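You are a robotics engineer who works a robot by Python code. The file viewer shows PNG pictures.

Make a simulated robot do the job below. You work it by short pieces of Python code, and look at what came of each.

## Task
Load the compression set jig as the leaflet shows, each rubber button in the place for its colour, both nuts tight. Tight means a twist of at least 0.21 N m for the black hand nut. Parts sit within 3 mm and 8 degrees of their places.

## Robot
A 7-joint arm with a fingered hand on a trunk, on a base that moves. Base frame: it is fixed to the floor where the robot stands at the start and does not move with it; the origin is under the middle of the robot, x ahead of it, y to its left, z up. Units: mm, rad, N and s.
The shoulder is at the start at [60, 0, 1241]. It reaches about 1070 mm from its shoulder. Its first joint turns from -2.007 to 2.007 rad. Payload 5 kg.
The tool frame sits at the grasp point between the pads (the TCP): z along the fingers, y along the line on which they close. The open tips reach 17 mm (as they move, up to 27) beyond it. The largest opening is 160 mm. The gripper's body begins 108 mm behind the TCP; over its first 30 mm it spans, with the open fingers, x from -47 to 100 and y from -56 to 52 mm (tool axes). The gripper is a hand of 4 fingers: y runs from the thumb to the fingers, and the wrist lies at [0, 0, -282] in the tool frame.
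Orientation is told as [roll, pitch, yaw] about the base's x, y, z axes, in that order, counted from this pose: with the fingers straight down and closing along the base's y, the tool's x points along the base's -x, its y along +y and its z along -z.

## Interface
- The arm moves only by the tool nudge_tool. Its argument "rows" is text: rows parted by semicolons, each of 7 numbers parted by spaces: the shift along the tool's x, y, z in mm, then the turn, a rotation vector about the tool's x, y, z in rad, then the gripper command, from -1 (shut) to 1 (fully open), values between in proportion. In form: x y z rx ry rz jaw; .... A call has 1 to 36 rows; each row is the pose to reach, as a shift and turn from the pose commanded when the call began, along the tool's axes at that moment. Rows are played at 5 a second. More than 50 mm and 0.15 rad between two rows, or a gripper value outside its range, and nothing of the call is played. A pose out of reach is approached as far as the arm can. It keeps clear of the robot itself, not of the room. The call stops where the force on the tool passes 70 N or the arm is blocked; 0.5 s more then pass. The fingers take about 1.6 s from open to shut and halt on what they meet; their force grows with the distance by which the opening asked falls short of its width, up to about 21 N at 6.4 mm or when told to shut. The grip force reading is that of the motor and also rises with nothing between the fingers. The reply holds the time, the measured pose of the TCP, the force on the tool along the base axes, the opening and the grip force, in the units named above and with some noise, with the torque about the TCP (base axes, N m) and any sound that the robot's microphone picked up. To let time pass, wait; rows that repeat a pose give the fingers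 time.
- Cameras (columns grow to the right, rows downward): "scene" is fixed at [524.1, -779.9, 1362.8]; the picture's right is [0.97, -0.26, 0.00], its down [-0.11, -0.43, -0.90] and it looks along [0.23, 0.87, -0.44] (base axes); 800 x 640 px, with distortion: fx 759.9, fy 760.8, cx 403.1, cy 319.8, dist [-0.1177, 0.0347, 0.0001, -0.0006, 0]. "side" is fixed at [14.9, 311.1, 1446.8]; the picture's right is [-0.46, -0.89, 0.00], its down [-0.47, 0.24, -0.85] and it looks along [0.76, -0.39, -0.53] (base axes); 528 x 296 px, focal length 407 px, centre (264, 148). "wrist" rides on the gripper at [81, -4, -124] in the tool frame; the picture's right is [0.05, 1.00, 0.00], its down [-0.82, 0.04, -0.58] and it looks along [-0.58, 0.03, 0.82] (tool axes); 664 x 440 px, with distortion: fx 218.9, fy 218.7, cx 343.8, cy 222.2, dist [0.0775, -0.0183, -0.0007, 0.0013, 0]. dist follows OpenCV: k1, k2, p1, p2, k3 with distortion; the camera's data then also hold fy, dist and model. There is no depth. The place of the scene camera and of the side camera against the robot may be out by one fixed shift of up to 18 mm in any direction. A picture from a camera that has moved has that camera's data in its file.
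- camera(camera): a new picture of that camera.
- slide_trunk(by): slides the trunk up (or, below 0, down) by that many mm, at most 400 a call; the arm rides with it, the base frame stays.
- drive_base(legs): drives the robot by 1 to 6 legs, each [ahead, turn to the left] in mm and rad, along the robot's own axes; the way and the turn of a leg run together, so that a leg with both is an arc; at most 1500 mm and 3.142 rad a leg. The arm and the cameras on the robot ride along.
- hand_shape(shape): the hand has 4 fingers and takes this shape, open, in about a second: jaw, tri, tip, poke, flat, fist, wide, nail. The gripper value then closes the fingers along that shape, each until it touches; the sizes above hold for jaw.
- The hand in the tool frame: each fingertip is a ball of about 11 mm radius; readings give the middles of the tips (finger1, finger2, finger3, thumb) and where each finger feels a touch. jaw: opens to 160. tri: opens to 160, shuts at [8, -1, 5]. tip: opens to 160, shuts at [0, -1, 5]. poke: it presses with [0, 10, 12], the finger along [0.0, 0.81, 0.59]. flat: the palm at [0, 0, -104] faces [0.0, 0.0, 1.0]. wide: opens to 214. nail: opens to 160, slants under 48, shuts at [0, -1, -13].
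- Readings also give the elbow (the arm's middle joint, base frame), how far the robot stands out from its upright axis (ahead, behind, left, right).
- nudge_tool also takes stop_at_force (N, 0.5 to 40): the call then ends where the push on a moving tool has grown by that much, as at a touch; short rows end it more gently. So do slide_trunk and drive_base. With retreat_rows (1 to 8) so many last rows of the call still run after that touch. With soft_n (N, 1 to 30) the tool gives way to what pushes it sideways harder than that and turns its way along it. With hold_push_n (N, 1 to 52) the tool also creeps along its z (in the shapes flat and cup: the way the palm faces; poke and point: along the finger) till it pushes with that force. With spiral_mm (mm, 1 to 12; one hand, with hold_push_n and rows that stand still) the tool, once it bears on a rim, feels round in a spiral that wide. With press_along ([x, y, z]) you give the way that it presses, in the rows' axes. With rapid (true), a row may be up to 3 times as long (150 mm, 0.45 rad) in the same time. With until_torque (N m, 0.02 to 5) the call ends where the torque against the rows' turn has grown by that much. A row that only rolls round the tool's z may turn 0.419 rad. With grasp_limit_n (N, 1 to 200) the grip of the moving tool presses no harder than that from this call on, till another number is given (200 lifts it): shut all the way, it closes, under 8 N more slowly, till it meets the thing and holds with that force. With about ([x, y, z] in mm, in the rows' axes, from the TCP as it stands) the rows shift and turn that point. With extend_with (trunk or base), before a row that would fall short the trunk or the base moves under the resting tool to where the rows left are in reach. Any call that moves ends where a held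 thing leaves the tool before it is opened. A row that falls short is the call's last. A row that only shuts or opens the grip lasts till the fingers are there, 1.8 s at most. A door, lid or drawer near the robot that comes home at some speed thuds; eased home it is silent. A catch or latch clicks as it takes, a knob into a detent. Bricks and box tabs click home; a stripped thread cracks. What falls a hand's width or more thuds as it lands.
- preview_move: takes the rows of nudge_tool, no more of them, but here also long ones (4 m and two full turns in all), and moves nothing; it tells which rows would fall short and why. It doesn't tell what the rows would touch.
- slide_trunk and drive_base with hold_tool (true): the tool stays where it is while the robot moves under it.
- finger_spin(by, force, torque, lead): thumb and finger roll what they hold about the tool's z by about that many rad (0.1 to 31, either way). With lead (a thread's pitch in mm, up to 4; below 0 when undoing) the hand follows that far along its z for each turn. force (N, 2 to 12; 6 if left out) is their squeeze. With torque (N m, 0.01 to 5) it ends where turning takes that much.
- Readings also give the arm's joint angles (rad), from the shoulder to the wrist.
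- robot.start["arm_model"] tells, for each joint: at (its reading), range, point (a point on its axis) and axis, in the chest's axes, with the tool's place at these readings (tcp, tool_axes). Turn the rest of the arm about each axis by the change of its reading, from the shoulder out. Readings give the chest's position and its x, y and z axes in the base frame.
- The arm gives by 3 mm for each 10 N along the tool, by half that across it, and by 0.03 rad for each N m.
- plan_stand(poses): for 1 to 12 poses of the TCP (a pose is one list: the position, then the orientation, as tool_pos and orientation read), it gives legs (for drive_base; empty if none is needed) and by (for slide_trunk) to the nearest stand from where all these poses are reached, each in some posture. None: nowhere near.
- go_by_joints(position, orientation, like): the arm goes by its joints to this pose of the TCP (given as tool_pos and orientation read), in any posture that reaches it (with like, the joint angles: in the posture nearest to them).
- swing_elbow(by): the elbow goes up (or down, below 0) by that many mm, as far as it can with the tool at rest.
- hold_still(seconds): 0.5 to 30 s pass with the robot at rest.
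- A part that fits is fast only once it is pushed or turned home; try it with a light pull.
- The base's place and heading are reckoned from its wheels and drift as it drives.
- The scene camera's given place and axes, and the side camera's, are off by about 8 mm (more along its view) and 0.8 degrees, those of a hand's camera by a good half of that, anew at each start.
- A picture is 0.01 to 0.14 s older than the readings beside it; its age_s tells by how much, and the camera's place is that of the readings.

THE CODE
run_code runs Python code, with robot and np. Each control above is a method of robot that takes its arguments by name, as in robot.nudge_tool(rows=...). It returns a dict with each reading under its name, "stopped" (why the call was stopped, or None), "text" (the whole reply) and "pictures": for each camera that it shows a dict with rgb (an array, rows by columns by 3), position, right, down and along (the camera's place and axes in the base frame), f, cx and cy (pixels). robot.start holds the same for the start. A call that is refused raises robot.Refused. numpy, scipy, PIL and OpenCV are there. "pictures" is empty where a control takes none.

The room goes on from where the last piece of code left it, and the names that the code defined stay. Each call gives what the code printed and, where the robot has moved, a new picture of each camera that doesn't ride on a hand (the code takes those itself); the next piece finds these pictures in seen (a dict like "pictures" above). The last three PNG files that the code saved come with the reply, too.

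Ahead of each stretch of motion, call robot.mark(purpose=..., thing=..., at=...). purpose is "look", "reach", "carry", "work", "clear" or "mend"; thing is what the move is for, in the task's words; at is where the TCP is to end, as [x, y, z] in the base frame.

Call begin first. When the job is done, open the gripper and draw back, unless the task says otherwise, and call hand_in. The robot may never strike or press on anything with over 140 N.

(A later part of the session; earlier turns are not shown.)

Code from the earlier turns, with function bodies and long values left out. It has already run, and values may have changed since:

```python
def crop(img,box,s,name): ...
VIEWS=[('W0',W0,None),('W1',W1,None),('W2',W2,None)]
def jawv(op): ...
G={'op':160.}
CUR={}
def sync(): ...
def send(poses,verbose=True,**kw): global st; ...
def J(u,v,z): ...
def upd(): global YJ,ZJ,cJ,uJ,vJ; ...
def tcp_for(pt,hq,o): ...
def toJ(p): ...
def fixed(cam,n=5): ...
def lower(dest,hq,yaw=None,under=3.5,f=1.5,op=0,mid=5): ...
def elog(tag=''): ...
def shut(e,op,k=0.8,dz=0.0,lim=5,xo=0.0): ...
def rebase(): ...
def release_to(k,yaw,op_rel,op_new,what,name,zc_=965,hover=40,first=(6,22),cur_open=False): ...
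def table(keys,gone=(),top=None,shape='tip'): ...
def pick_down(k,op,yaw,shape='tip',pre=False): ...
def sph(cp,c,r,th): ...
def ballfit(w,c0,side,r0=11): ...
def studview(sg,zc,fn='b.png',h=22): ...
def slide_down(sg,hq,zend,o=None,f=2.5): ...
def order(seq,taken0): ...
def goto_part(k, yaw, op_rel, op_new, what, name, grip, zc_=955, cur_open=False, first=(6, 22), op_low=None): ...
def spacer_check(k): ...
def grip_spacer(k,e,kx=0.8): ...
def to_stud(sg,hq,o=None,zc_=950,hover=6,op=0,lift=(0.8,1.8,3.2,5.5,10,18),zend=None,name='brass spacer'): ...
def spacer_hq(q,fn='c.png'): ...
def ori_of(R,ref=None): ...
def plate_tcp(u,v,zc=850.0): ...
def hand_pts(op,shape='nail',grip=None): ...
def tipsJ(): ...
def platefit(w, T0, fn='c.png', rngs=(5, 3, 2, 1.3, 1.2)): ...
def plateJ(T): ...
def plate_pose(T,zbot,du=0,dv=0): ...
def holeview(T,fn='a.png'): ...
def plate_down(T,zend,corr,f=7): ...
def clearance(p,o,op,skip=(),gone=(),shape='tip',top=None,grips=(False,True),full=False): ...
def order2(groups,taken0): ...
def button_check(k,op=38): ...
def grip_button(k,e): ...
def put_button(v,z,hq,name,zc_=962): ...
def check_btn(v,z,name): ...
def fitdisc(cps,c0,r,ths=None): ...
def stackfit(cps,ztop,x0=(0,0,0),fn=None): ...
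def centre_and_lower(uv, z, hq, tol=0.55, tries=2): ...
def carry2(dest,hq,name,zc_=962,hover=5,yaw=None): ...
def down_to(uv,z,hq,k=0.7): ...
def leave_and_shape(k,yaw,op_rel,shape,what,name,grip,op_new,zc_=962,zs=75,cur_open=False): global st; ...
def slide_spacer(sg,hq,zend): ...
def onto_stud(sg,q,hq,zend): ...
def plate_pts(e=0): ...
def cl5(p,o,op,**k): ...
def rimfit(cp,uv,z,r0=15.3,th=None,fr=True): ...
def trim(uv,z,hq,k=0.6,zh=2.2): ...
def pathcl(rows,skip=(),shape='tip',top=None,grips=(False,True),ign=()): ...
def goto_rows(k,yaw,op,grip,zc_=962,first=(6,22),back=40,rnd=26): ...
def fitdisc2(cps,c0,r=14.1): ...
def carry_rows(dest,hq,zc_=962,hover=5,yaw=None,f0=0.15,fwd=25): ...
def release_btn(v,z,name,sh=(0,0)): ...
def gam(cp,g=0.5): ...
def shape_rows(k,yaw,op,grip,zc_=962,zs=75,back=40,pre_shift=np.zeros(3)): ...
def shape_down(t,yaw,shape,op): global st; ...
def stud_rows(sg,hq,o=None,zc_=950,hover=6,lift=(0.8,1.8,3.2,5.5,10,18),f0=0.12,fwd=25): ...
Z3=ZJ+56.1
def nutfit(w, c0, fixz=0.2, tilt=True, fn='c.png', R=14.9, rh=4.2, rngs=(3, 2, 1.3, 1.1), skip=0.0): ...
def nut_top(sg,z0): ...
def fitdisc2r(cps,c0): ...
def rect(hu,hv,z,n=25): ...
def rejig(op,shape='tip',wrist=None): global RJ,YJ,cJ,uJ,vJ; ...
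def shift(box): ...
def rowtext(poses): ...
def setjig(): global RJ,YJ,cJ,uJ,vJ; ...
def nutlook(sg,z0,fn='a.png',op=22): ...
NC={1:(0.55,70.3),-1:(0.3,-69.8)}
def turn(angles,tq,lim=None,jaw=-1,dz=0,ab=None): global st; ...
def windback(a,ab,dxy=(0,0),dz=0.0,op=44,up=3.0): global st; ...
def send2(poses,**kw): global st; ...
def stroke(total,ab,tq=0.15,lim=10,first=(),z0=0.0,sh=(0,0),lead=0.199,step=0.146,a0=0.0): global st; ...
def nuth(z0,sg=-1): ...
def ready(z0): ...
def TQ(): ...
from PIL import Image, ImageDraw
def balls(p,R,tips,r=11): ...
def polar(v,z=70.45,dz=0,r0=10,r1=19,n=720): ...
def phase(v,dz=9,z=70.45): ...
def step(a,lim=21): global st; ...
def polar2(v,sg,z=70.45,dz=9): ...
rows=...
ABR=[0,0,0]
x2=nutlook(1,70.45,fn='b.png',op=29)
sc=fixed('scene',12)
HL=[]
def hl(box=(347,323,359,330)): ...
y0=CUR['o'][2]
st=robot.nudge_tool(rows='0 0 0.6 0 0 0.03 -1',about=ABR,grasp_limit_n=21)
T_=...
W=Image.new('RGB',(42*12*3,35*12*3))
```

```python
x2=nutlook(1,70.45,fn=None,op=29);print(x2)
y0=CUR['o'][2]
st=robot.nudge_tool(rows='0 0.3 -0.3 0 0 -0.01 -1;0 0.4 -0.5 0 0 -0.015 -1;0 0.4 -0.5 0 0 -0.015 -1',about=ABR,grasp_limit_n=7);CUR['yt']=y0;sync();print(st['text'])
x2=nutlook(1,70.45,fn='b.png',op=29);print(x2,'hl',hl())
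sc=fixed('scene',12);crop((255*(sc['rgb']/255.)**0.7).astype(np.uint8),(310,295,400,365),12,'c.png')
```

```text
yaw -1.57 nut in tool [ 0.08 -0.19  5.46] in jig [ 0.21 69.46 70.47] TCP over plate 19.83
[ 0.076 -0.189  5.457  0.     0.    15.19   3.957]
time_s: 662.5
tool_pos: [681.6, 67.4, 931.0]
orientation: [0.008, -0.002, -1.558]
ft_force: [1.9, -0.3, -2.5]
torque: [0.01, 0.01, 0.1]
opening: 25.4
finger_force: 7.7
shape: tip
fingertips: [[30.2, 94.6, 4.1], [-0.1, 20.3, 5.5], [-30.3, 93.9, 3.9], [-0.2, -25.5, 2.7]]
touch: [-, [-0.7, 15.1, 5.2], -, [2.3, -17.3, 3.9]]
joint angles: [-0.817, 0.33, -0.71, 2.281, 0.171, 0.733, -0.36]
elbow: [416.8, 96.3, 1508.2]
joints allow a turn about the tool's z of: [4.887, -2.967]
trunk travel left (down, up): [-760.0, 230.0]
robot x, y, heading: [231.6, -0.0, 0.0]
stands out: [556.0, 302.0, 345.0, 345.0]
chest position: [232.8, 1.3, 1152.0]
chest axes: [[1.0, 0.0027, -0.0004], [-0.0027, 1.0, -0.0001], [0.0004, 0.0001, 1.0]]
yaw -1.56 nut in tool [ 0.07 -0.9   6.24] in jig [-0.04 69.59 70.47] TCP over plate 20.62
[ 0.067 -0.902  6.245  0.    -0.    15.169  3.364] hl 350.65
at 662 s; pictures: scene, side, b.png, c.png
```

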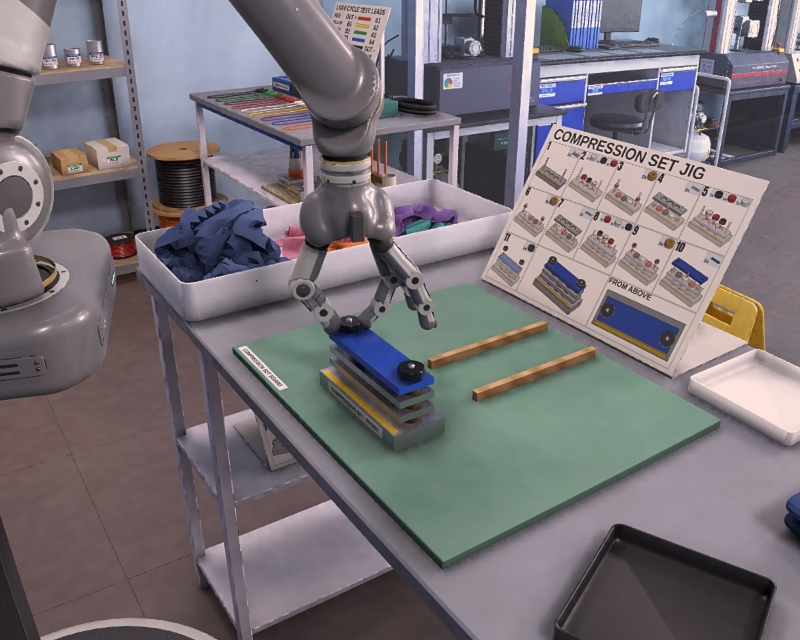

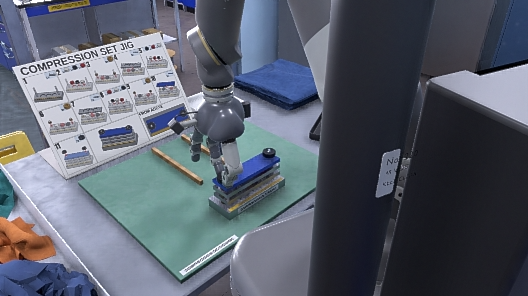

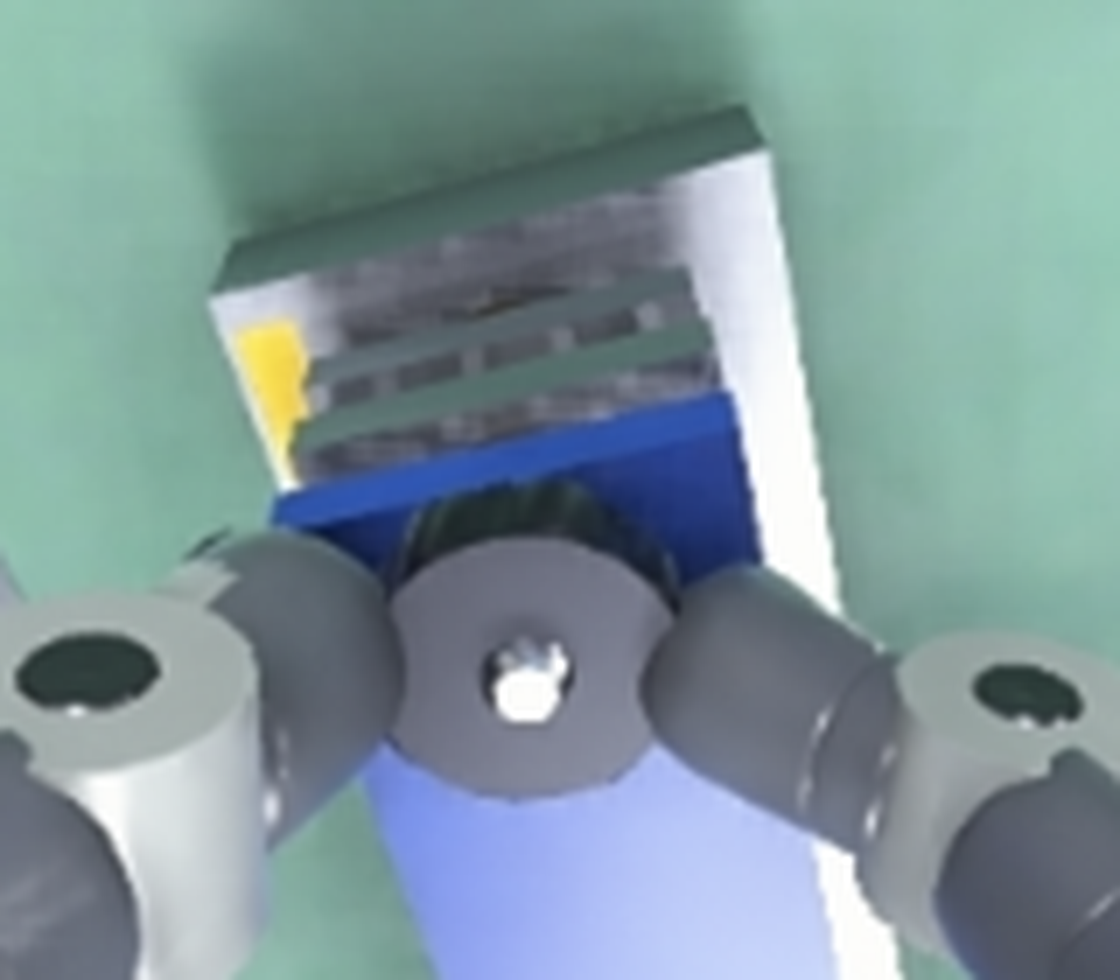

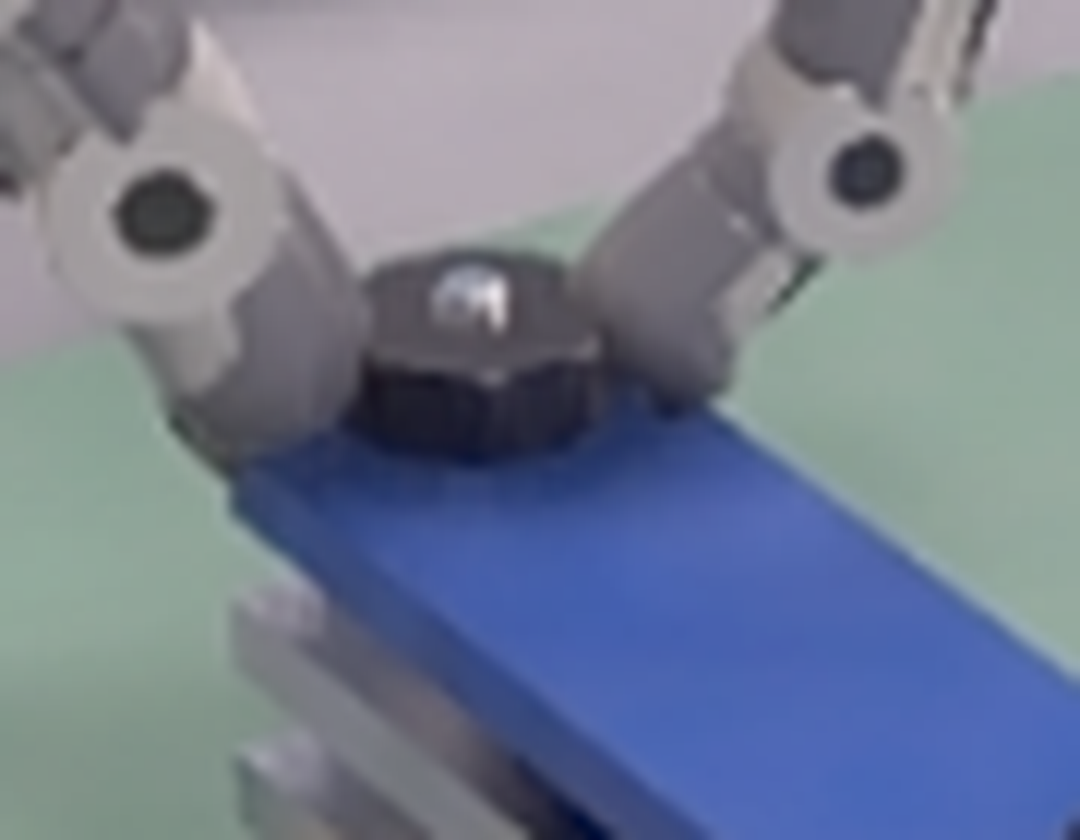

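```python
def run(a,n,first=(),tq=0.3,dz=0.0,sh=(0,0)):
    global st
    y0=CUR['o'][2];rows=list(first)+['%.2f %.2f %.2f 0 0 %.3f -1'%(sh[0],sh[1],dz,a*(i+1)/n) for i in range(n)]
    st=robot.nudge_tool(rows=';'.join(rows),about=ABR,grasp_limit_n=21,until_torque=tq);CUR['yt']=y0-a/2;G['op']=0;sync()
    print('t',st['time_s'],'yaw %.3f'%CUR['o'][2],'Tz %.3f'%TQ(),'F',st['ft_force'],'grip',st['opening'],st['finger_force'],'tips',st['fingertips'][1],st['fingertips'][3],'touch',st.get('touch'),st['stopped'],[l for l in st['text'].split('\n') if l.split(':')[0] not in robot.start and not l.startswith(('touch','joints allow','stopped'))]);return TQ()
ABR=[0,-0.4,0];HL=[]
T_=run(0.2,5,first=['0 0 0.3 0 0 0 -1','0 0 0.3 0 0 0.01 -1'],dz=0.3,tq=0.32);print('   hl',hl((344,323,357,330)))
if not st['stopped'] and T_<0.33:
    T_=run(0.2,5,tq=0.42-max(T_,0.2));print('   hl',hl((343,323,356,330)))
x2=nutlook(1,70.4,fn='b.png',op=29)
sc=fixed('scene',12);crop((255*(sc['rgb']/255.)**0.7).astype(np.uint8),(310,295,400,365),12,'c.png')
```

```text
t 665.4 yaw -1.756 Tz 0.279 F [0.3, -1.6, 0.2] grip 23.9 21.1 tips [0.7, 19.3, 5.2] [-0.9, -24.6, 2.8] touch [None, [-0.7, 14.5, 4.9], None, [1.1, -17.1, 4.8]] None []
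   hl 349.0
t 666.7 yaw -1.953 Tz 0.331 F [1.2, 1.1, -0.8] grip 23.4 20.8 tips [0.4, 19.5, 5.8] [-0.9, -24.6, 2.8] touch [None, [-2.0, 14.8, 5.5], None, [0.1, -17.2, 4.1]] None []
   hl 354.0
yaw -1.95 nut in tool [-0.11 -0.66  6.8 ] in jig [-0.3  69.3  70.41] TCP over plate 21.11
at 667 s; pictures: scene, side, b.png, c.png
```

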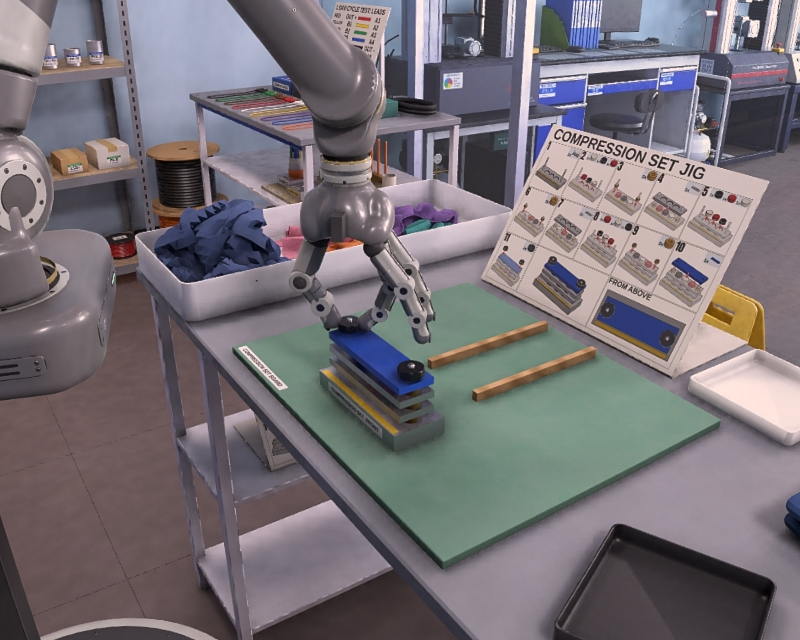

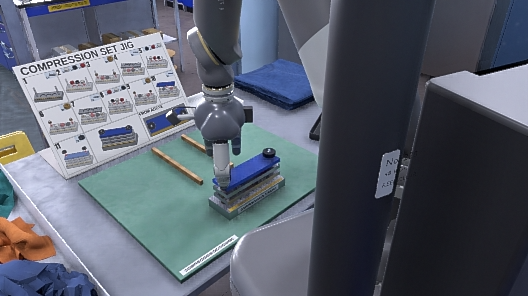

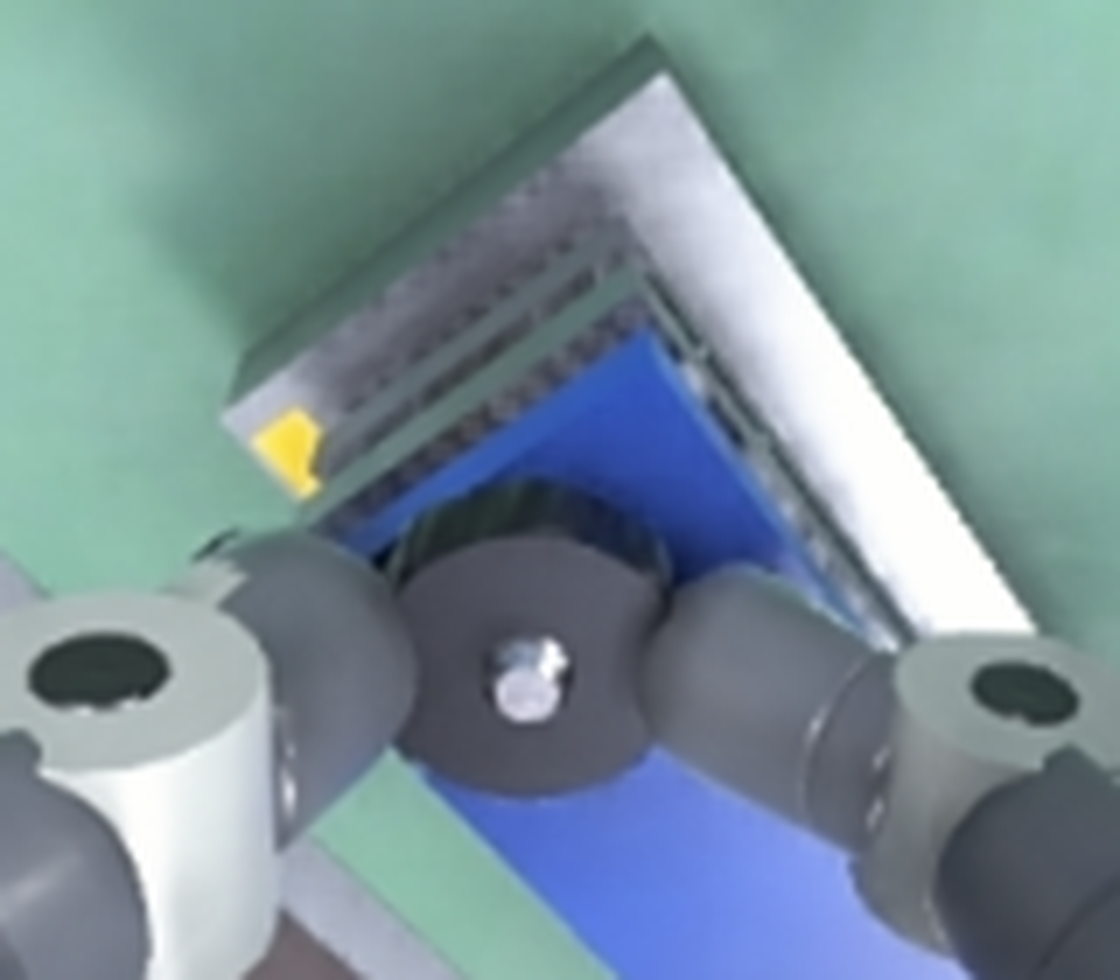

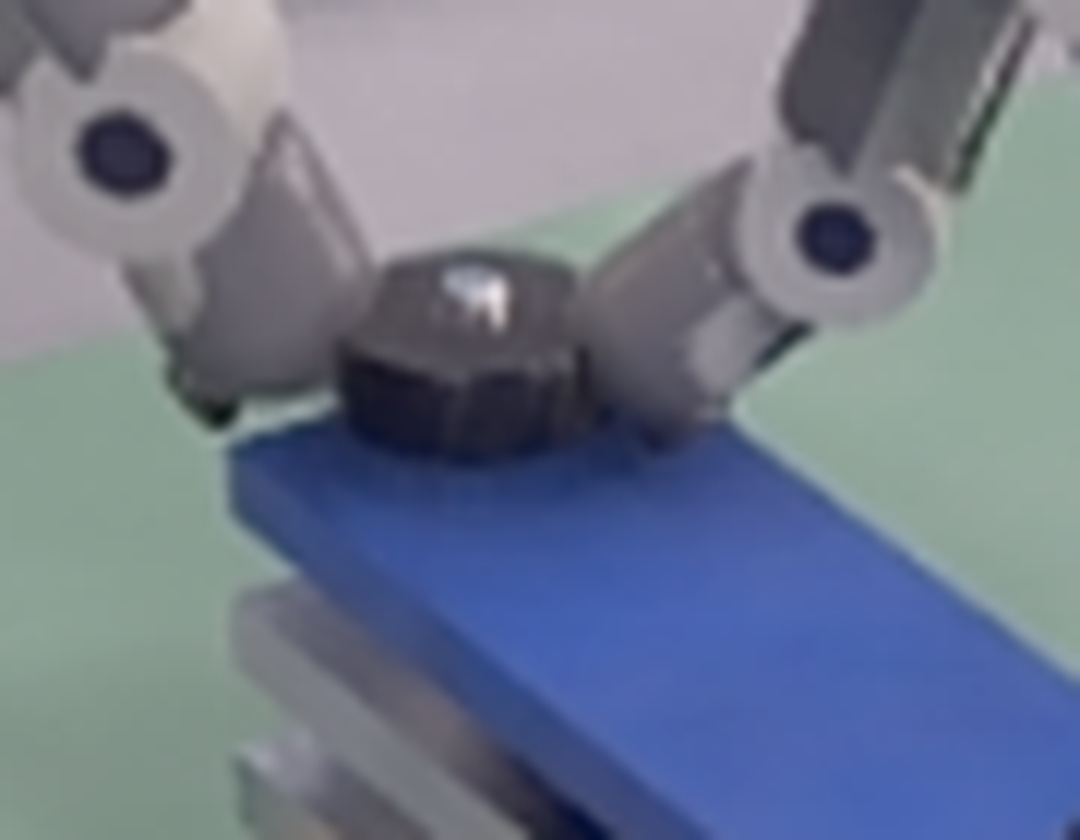

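```python
yR=-1.53;pR=tcp_for(J(0.1,-69.9,Z3+14.35),np.array([0,-0.3,6.8]),yR);p0=CUR['p'].copy();o0=CUR['o'].copy()
robot.mark(purpose='reach',thing='right black hand nut',at=[float(v) for v in pR.round(1)])
oR=np.array([0,0,yR]);poses=[(p0,o0,54)]
for f,g,dz in ((0.02,0.15,5),(0.12,0.42,10),(0.33,0.7,12),(0.6,0.95,12),(0.8,1,10),(0.93,1,6),(0.99,1,2),(1,1,0)):
    poses.append((p0+(pR-p0)*f+[0,0,dz],o0+(oR-o0)*g,54 if f<0.9 else 47))
send(poses)
x2=nutlook(-1,70.45,fn='b.png',op=47);print(x2,CUR['o'],'right nut angle',phase(VIEWS[-1]))
sc=fixed('scene',12);crop((255*(sc['rgb']/255.)**0.7).astype(np.uint8),(310,295,470,410),7,'c.png')
for sg in (1,-1):
    q=nuth(70.4,sg)[0];print(sg,toJ(q[:3]).round(2))
```

```text
t 670.6 pos [724.4, -64.3, 929.9] ori [0.001, -0.004, -1.545] F [-0.2, 0.0, -0.1] T [-0.01, 0.02, -0.01] open 47.0 ff 0.1 stop None
   tips [[30.1, 124.7, -14.6], [0.1, 34.3, 6.3], [-30.3, 121.9, -13.6], [0.3, -36.5, 4.0]]
   > joints allow a turn about the tool's z of: [5.411, -3.316]
   cam pose [723.6 -66.5 930.2] [ 0.002 -0.004 -1.542] err [ 0.2 -1.3 -2.1]
yaw -1.54 nut in tool [-0.43  0.41  5.6 ] in jig [ -0.47 -71.61  70.48] TCP over plate 19.97
[-0.431  0.411  5.595  0.    -0.    15.288  4.251] [ 0.001 -0.004 -1.543] right nut angle (np.float64(36.7), np.float64(0.23))
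1 [-0.67 71.03 71.24]
-1 [  1.22 -69.41  70.02]
at 671 s; pictures: scene, side, b.png, c.png
```

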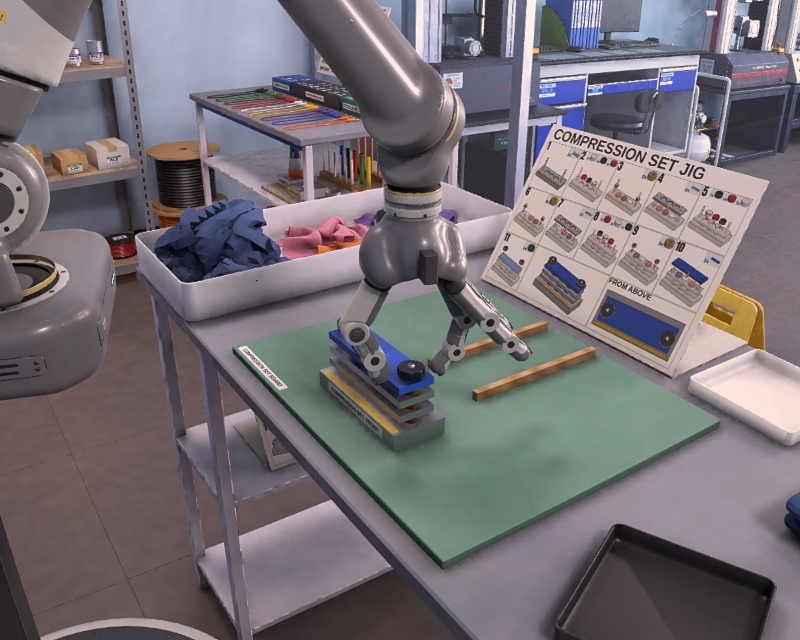

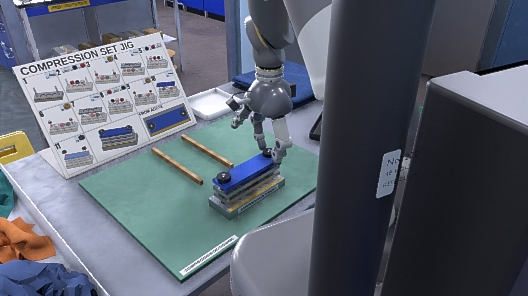

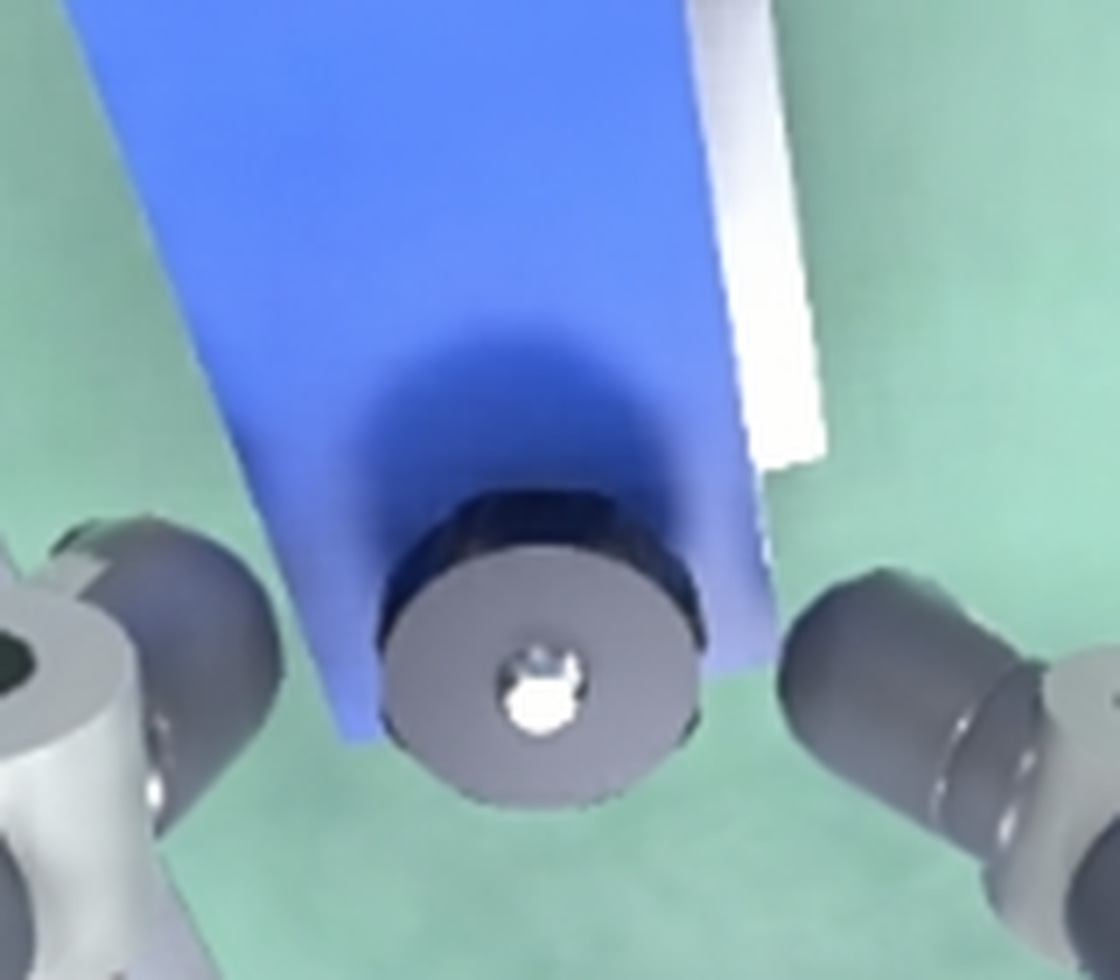

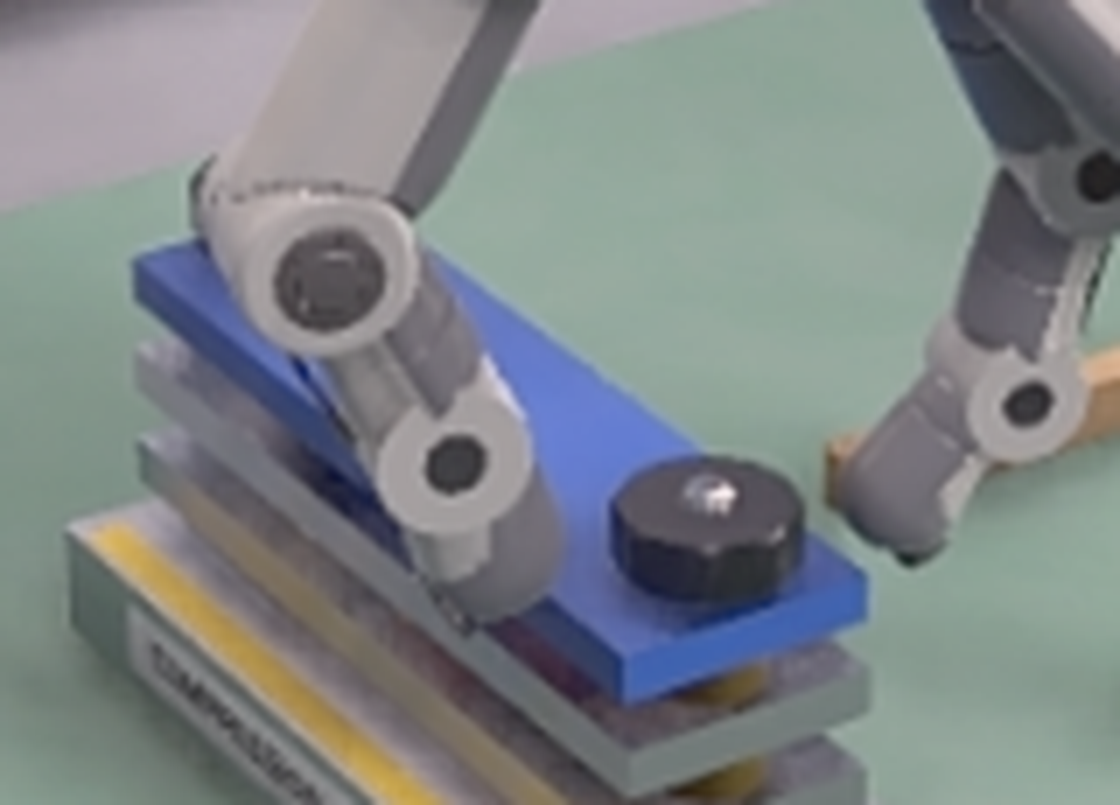

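```python
robot.mark(purpose='work',thing='right black hand nut',at=[float(v) for v in (CUR['p']+CUR['R']@np.array([0,0.8,-1.6])).round(1)])
ABR=[0,0,0]
T_=run(0.2,5,first=['0 0.8 -1.6 0 0 0 %.4f'%jawv(40),'0 0.8 -1.6 0 0 0 -1','0 0.8 -1.6 0 0 0 -1','0 0.8 -1.6 0 0 0.01 -1'],dz=-1.6,sh=(0,0.8),tq=0.42)
x2=nutlook(-1,70.4,fn='b.png',op=29);print(x2,'angle',phase(VIEWS[-1]))
sc=fixed('scene',12);crop((255*(sc['rgb']/255.)**0.7).astype(np.uint8),(370,330,460,400),12,'c.png')
```

```text
t 674.0 yaw -1.730 Tz 0.440 F [-0.5, -0.1, -0.1] grip 25.4 21.2 tips [-0.3, 22.6, 6.2] [-0.4, -25.1, 4.0] touch [None, [-1.8, 14.6, 6.0], None, [2.5, -15.0, 4.8]] None []
yaw -1.73 nut in tool [-0.81  0.03  7.66] in jig [ -0.64 -70.69  70.42] TCP over plate 21.99
[-0.807  0.03   7.664  0.    -0.    15.22   4.253] angle (np.float64(43.2), np.float64(0.25))
at 674 s; pictures: scene, side, b.png, c.png
```

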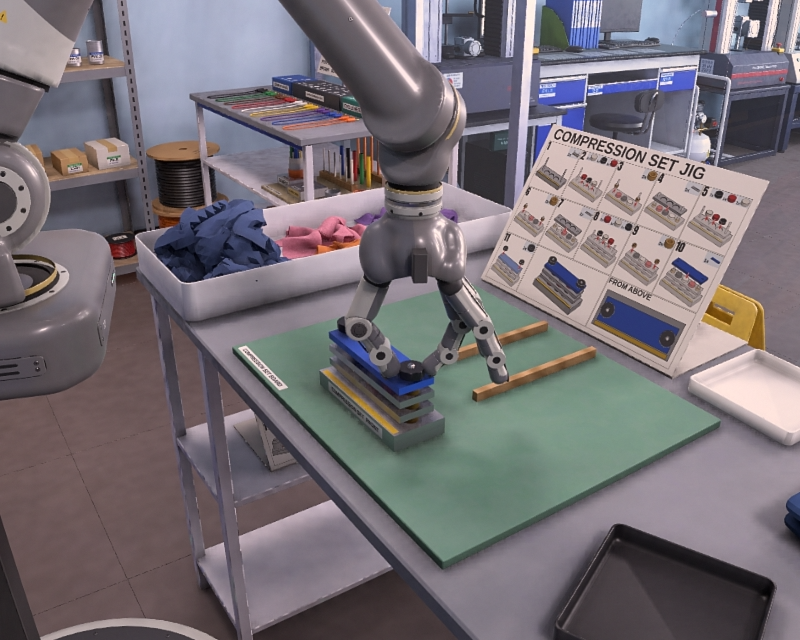

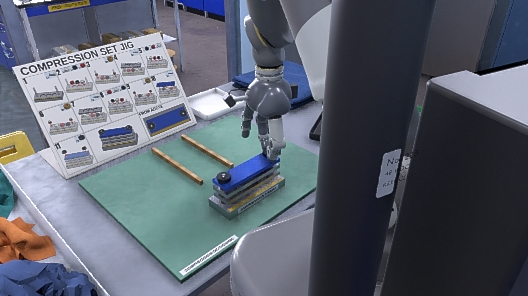

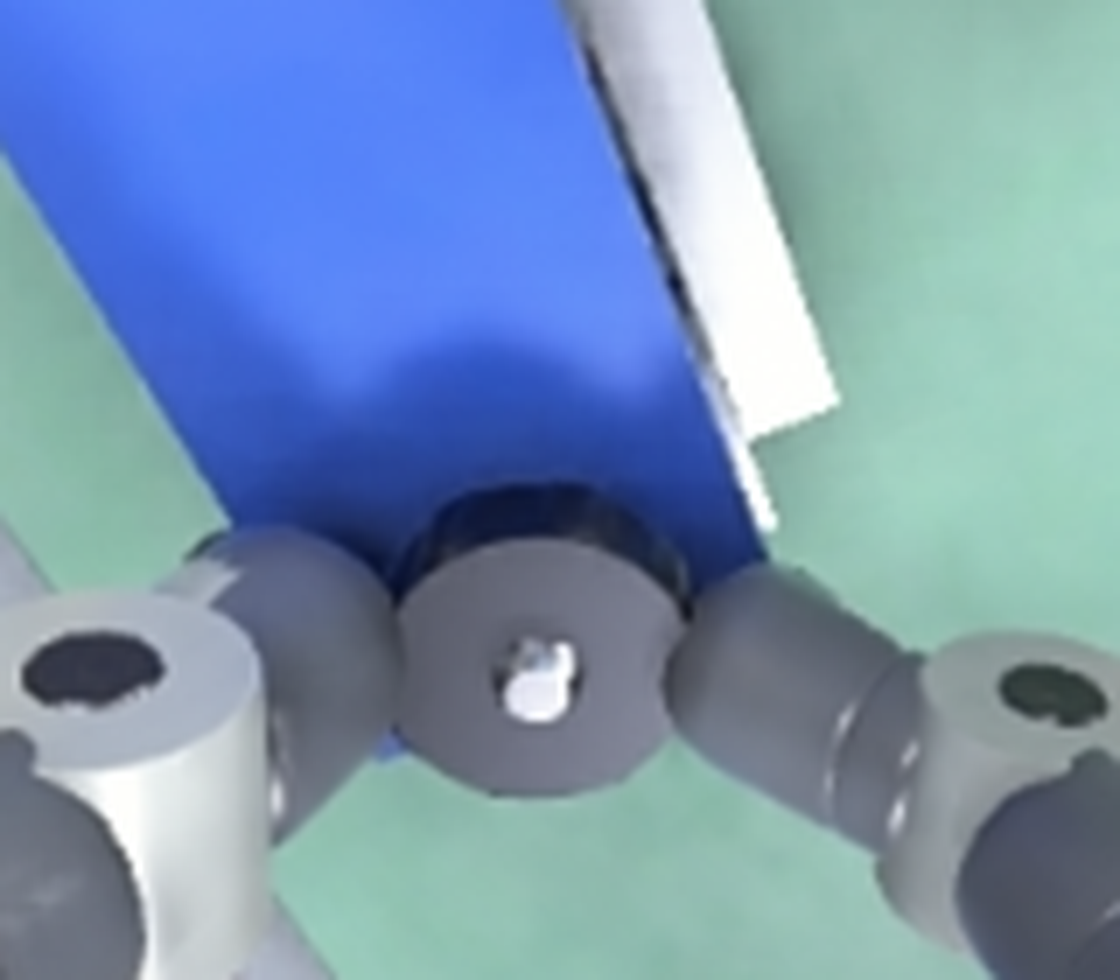

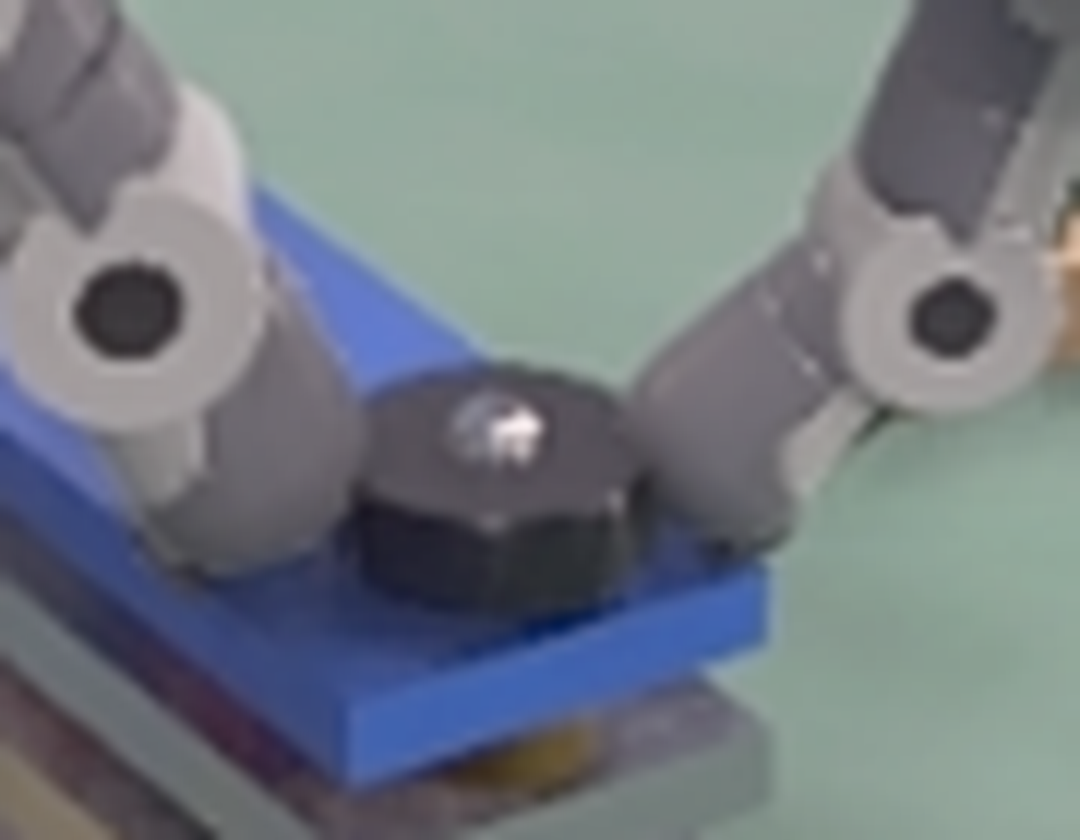

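```python
T_=run(0.09,6,tq=0.09)
x2=nutlook(-1,70.4,fn='b.png',op=29);print(x2,'angle',phase(VIEWS[-1]))
sc=fixed('scene',12);crop((255*(sc['rgb']/255.)**0.7).astype(np.uint8),(370,330,460,400),12,'c.png')
```

```text
t 675.6 yaw -1.818 Tz 0.420 F [0.3, -1.2, 0.4] grip 25.1 20.9 tips [0.1, 22.5, 5.8] [-0.4, -25.1, 4.0] touch [None, [-2.0, 16.4, 5.8], None, [1.6, -14.5, 4.7]] None []
yaw -1.82 nut in tool [-0.89  0.45  7.13] in jig [ -0.35 -70.13  70.42] TCP over plate 21.44
[-0.891  0.453  7.125  0.    -0.    15.17   4.29 ] angle (np.float64(44.4), np.float64(0.22))
at 676 s; pictures: scene, side, b.png, c.png
```

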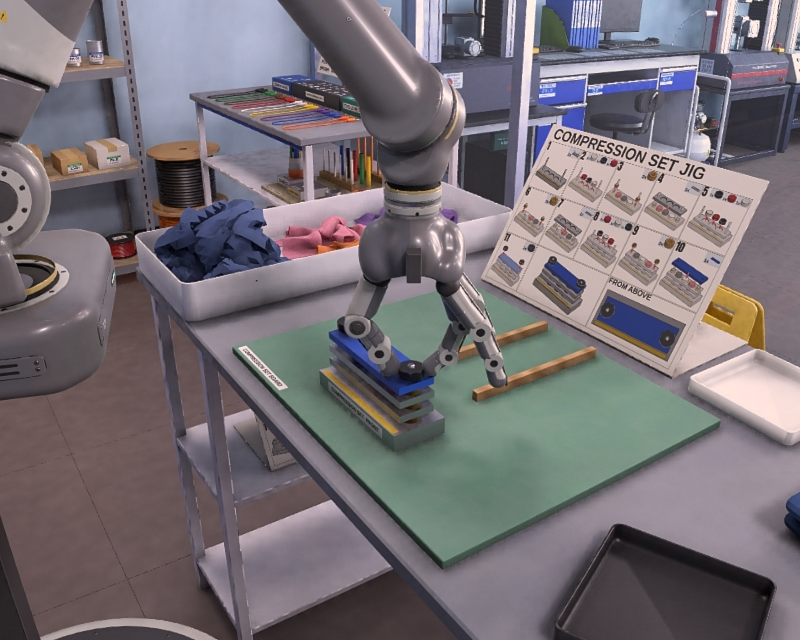

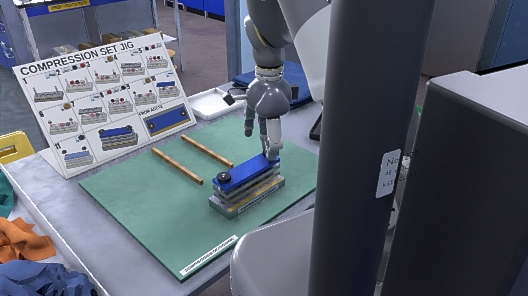

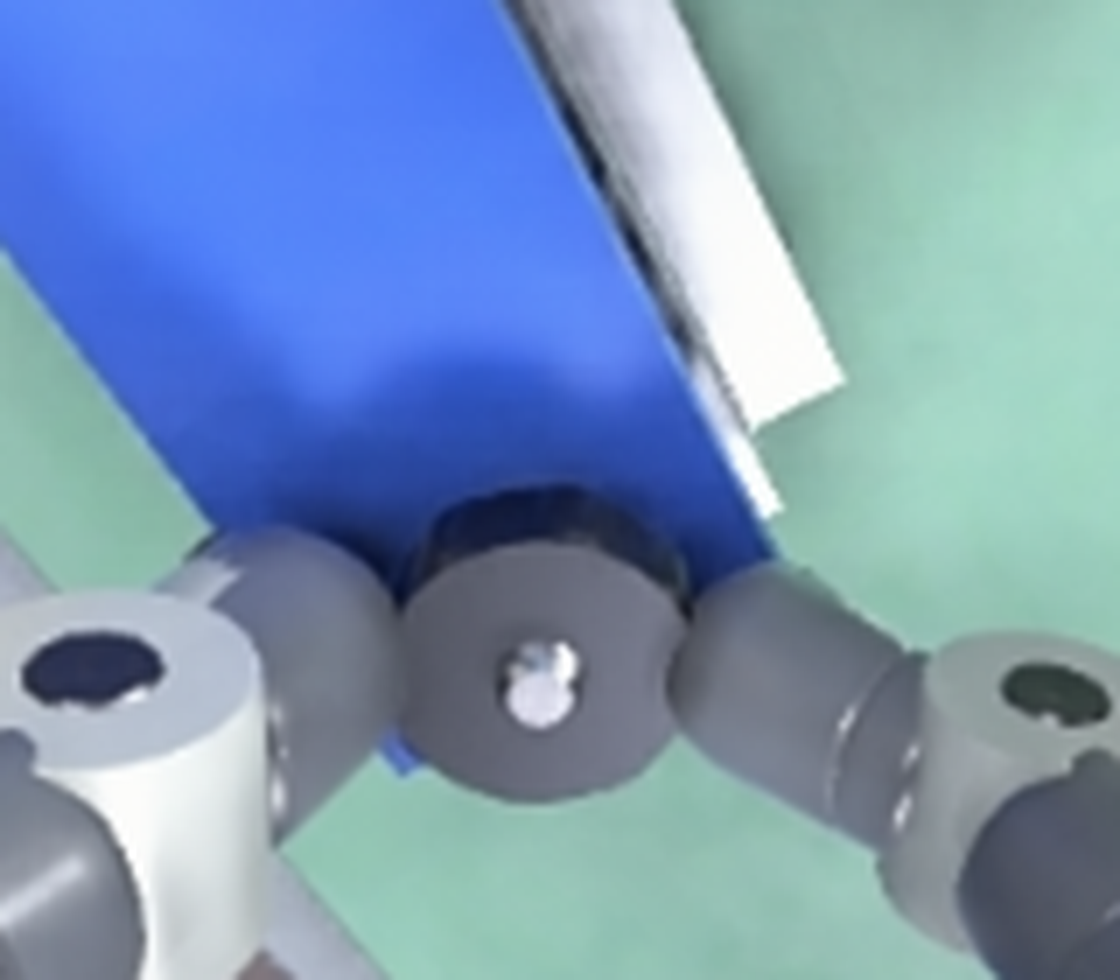

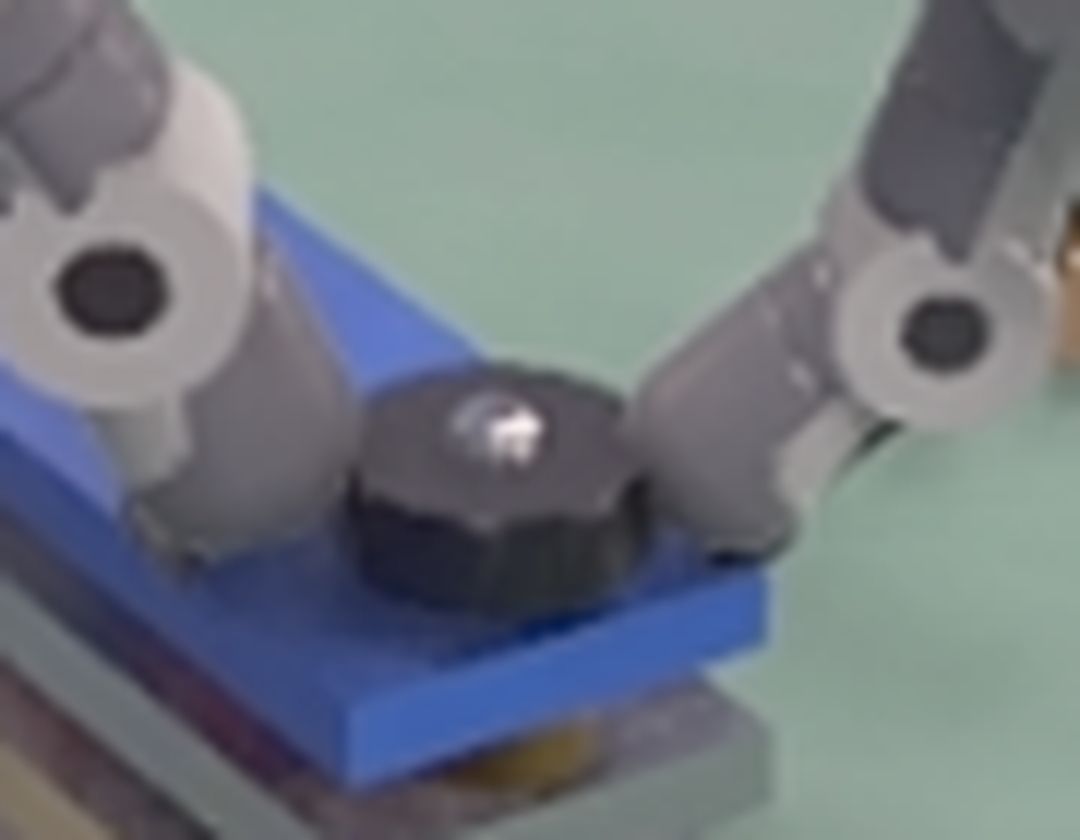

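```python
p0=CUR['p'].copy();o0=CUR['o'].copy();pE=p0+np.array([-30,0,140])
robot.mark(purpose='clear',thing='compression set jig',at=[float(v) for v in pE.round(1)])
poses=[(p0,o0,56)]
for f,g,op in ((0,0.05,60),(0,0.16,70),(0.1,0.35,95),(0.35,0.58,125),(0.7,0.8,150),(0.93,0.95,160),(1,1,160)):
    poses.append((p0+np.array([-30*f,0,140*g]),o0,op))
send(poses)
rejig(160)
sc=fixed('scene',16);sd=fixed('side',16)
for sg in (1,-1):
    q=fitdisc2([gam(sc),gam(sd)],J(NC[sg][0],NC[sg][1],ZJ+70.4),15.05)[0];print('nut',sg,toJ(q[:3]).round(2),q[3:5].round(3))
stackfit([sc,sd],Z3)
g=(255*(sc['rgb']/255.)**0.7).astype(np.uint8)
W=Image.new('RGB',(2160,840));W.paste(Image.fromarray(g).crop((310,295,400,365)).resize((1080,840),Image.BICUBIC),(0,0));W.paste(Image.fromarray(g).crop((370,330,460,400)).resize((1080,840),Image.BICUBIC),(1080,0));W.save('a.png')
crop(g,(300,300,470,460),7,'b.png')
crop((255*(sd['rgb']/255.)**0.7).astype(np.uint8),(195,135,300,228),10,'c.png')
```

```text
t 678.7 pos [694.3, -64.4, 1076.0] ori [0.005, 0.003, -1.831] F [0.5, 0.1, -0.6] T [0.04, 0.01, 0.03] open 158.5 ff 0.1 stop None
   tips [[29.7, 122.8, -12.1], [-0.4, 89.6, 6.4], [-30.5, 125.1, -14.7], [0.3, -91.2, 5.1]]
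   > joints allow a turn about the tool's z of: [5.236, -2.618]
   cam pose [ 693.   -63.4 1073.9] [ 0.004 -0.    -1.83 ] err [0.5 1.2 1.3]
jig [701.134   1.202   0.322] moved [ 0.367  0.227 -0.002] since start [ 2.169  0.034 -0.002]
nut 1 [-0.02 70.33 70.51] [0.006 0.004]
nut -1 [  0.05 -69.6   70.45] [-0.012 -0.007]
plate on the studs: du,dv,yaw,dz [ 0.139  0.195 -0.007 -0.218]
at 679 s; pictures: scene, side, b.png, c.png
```

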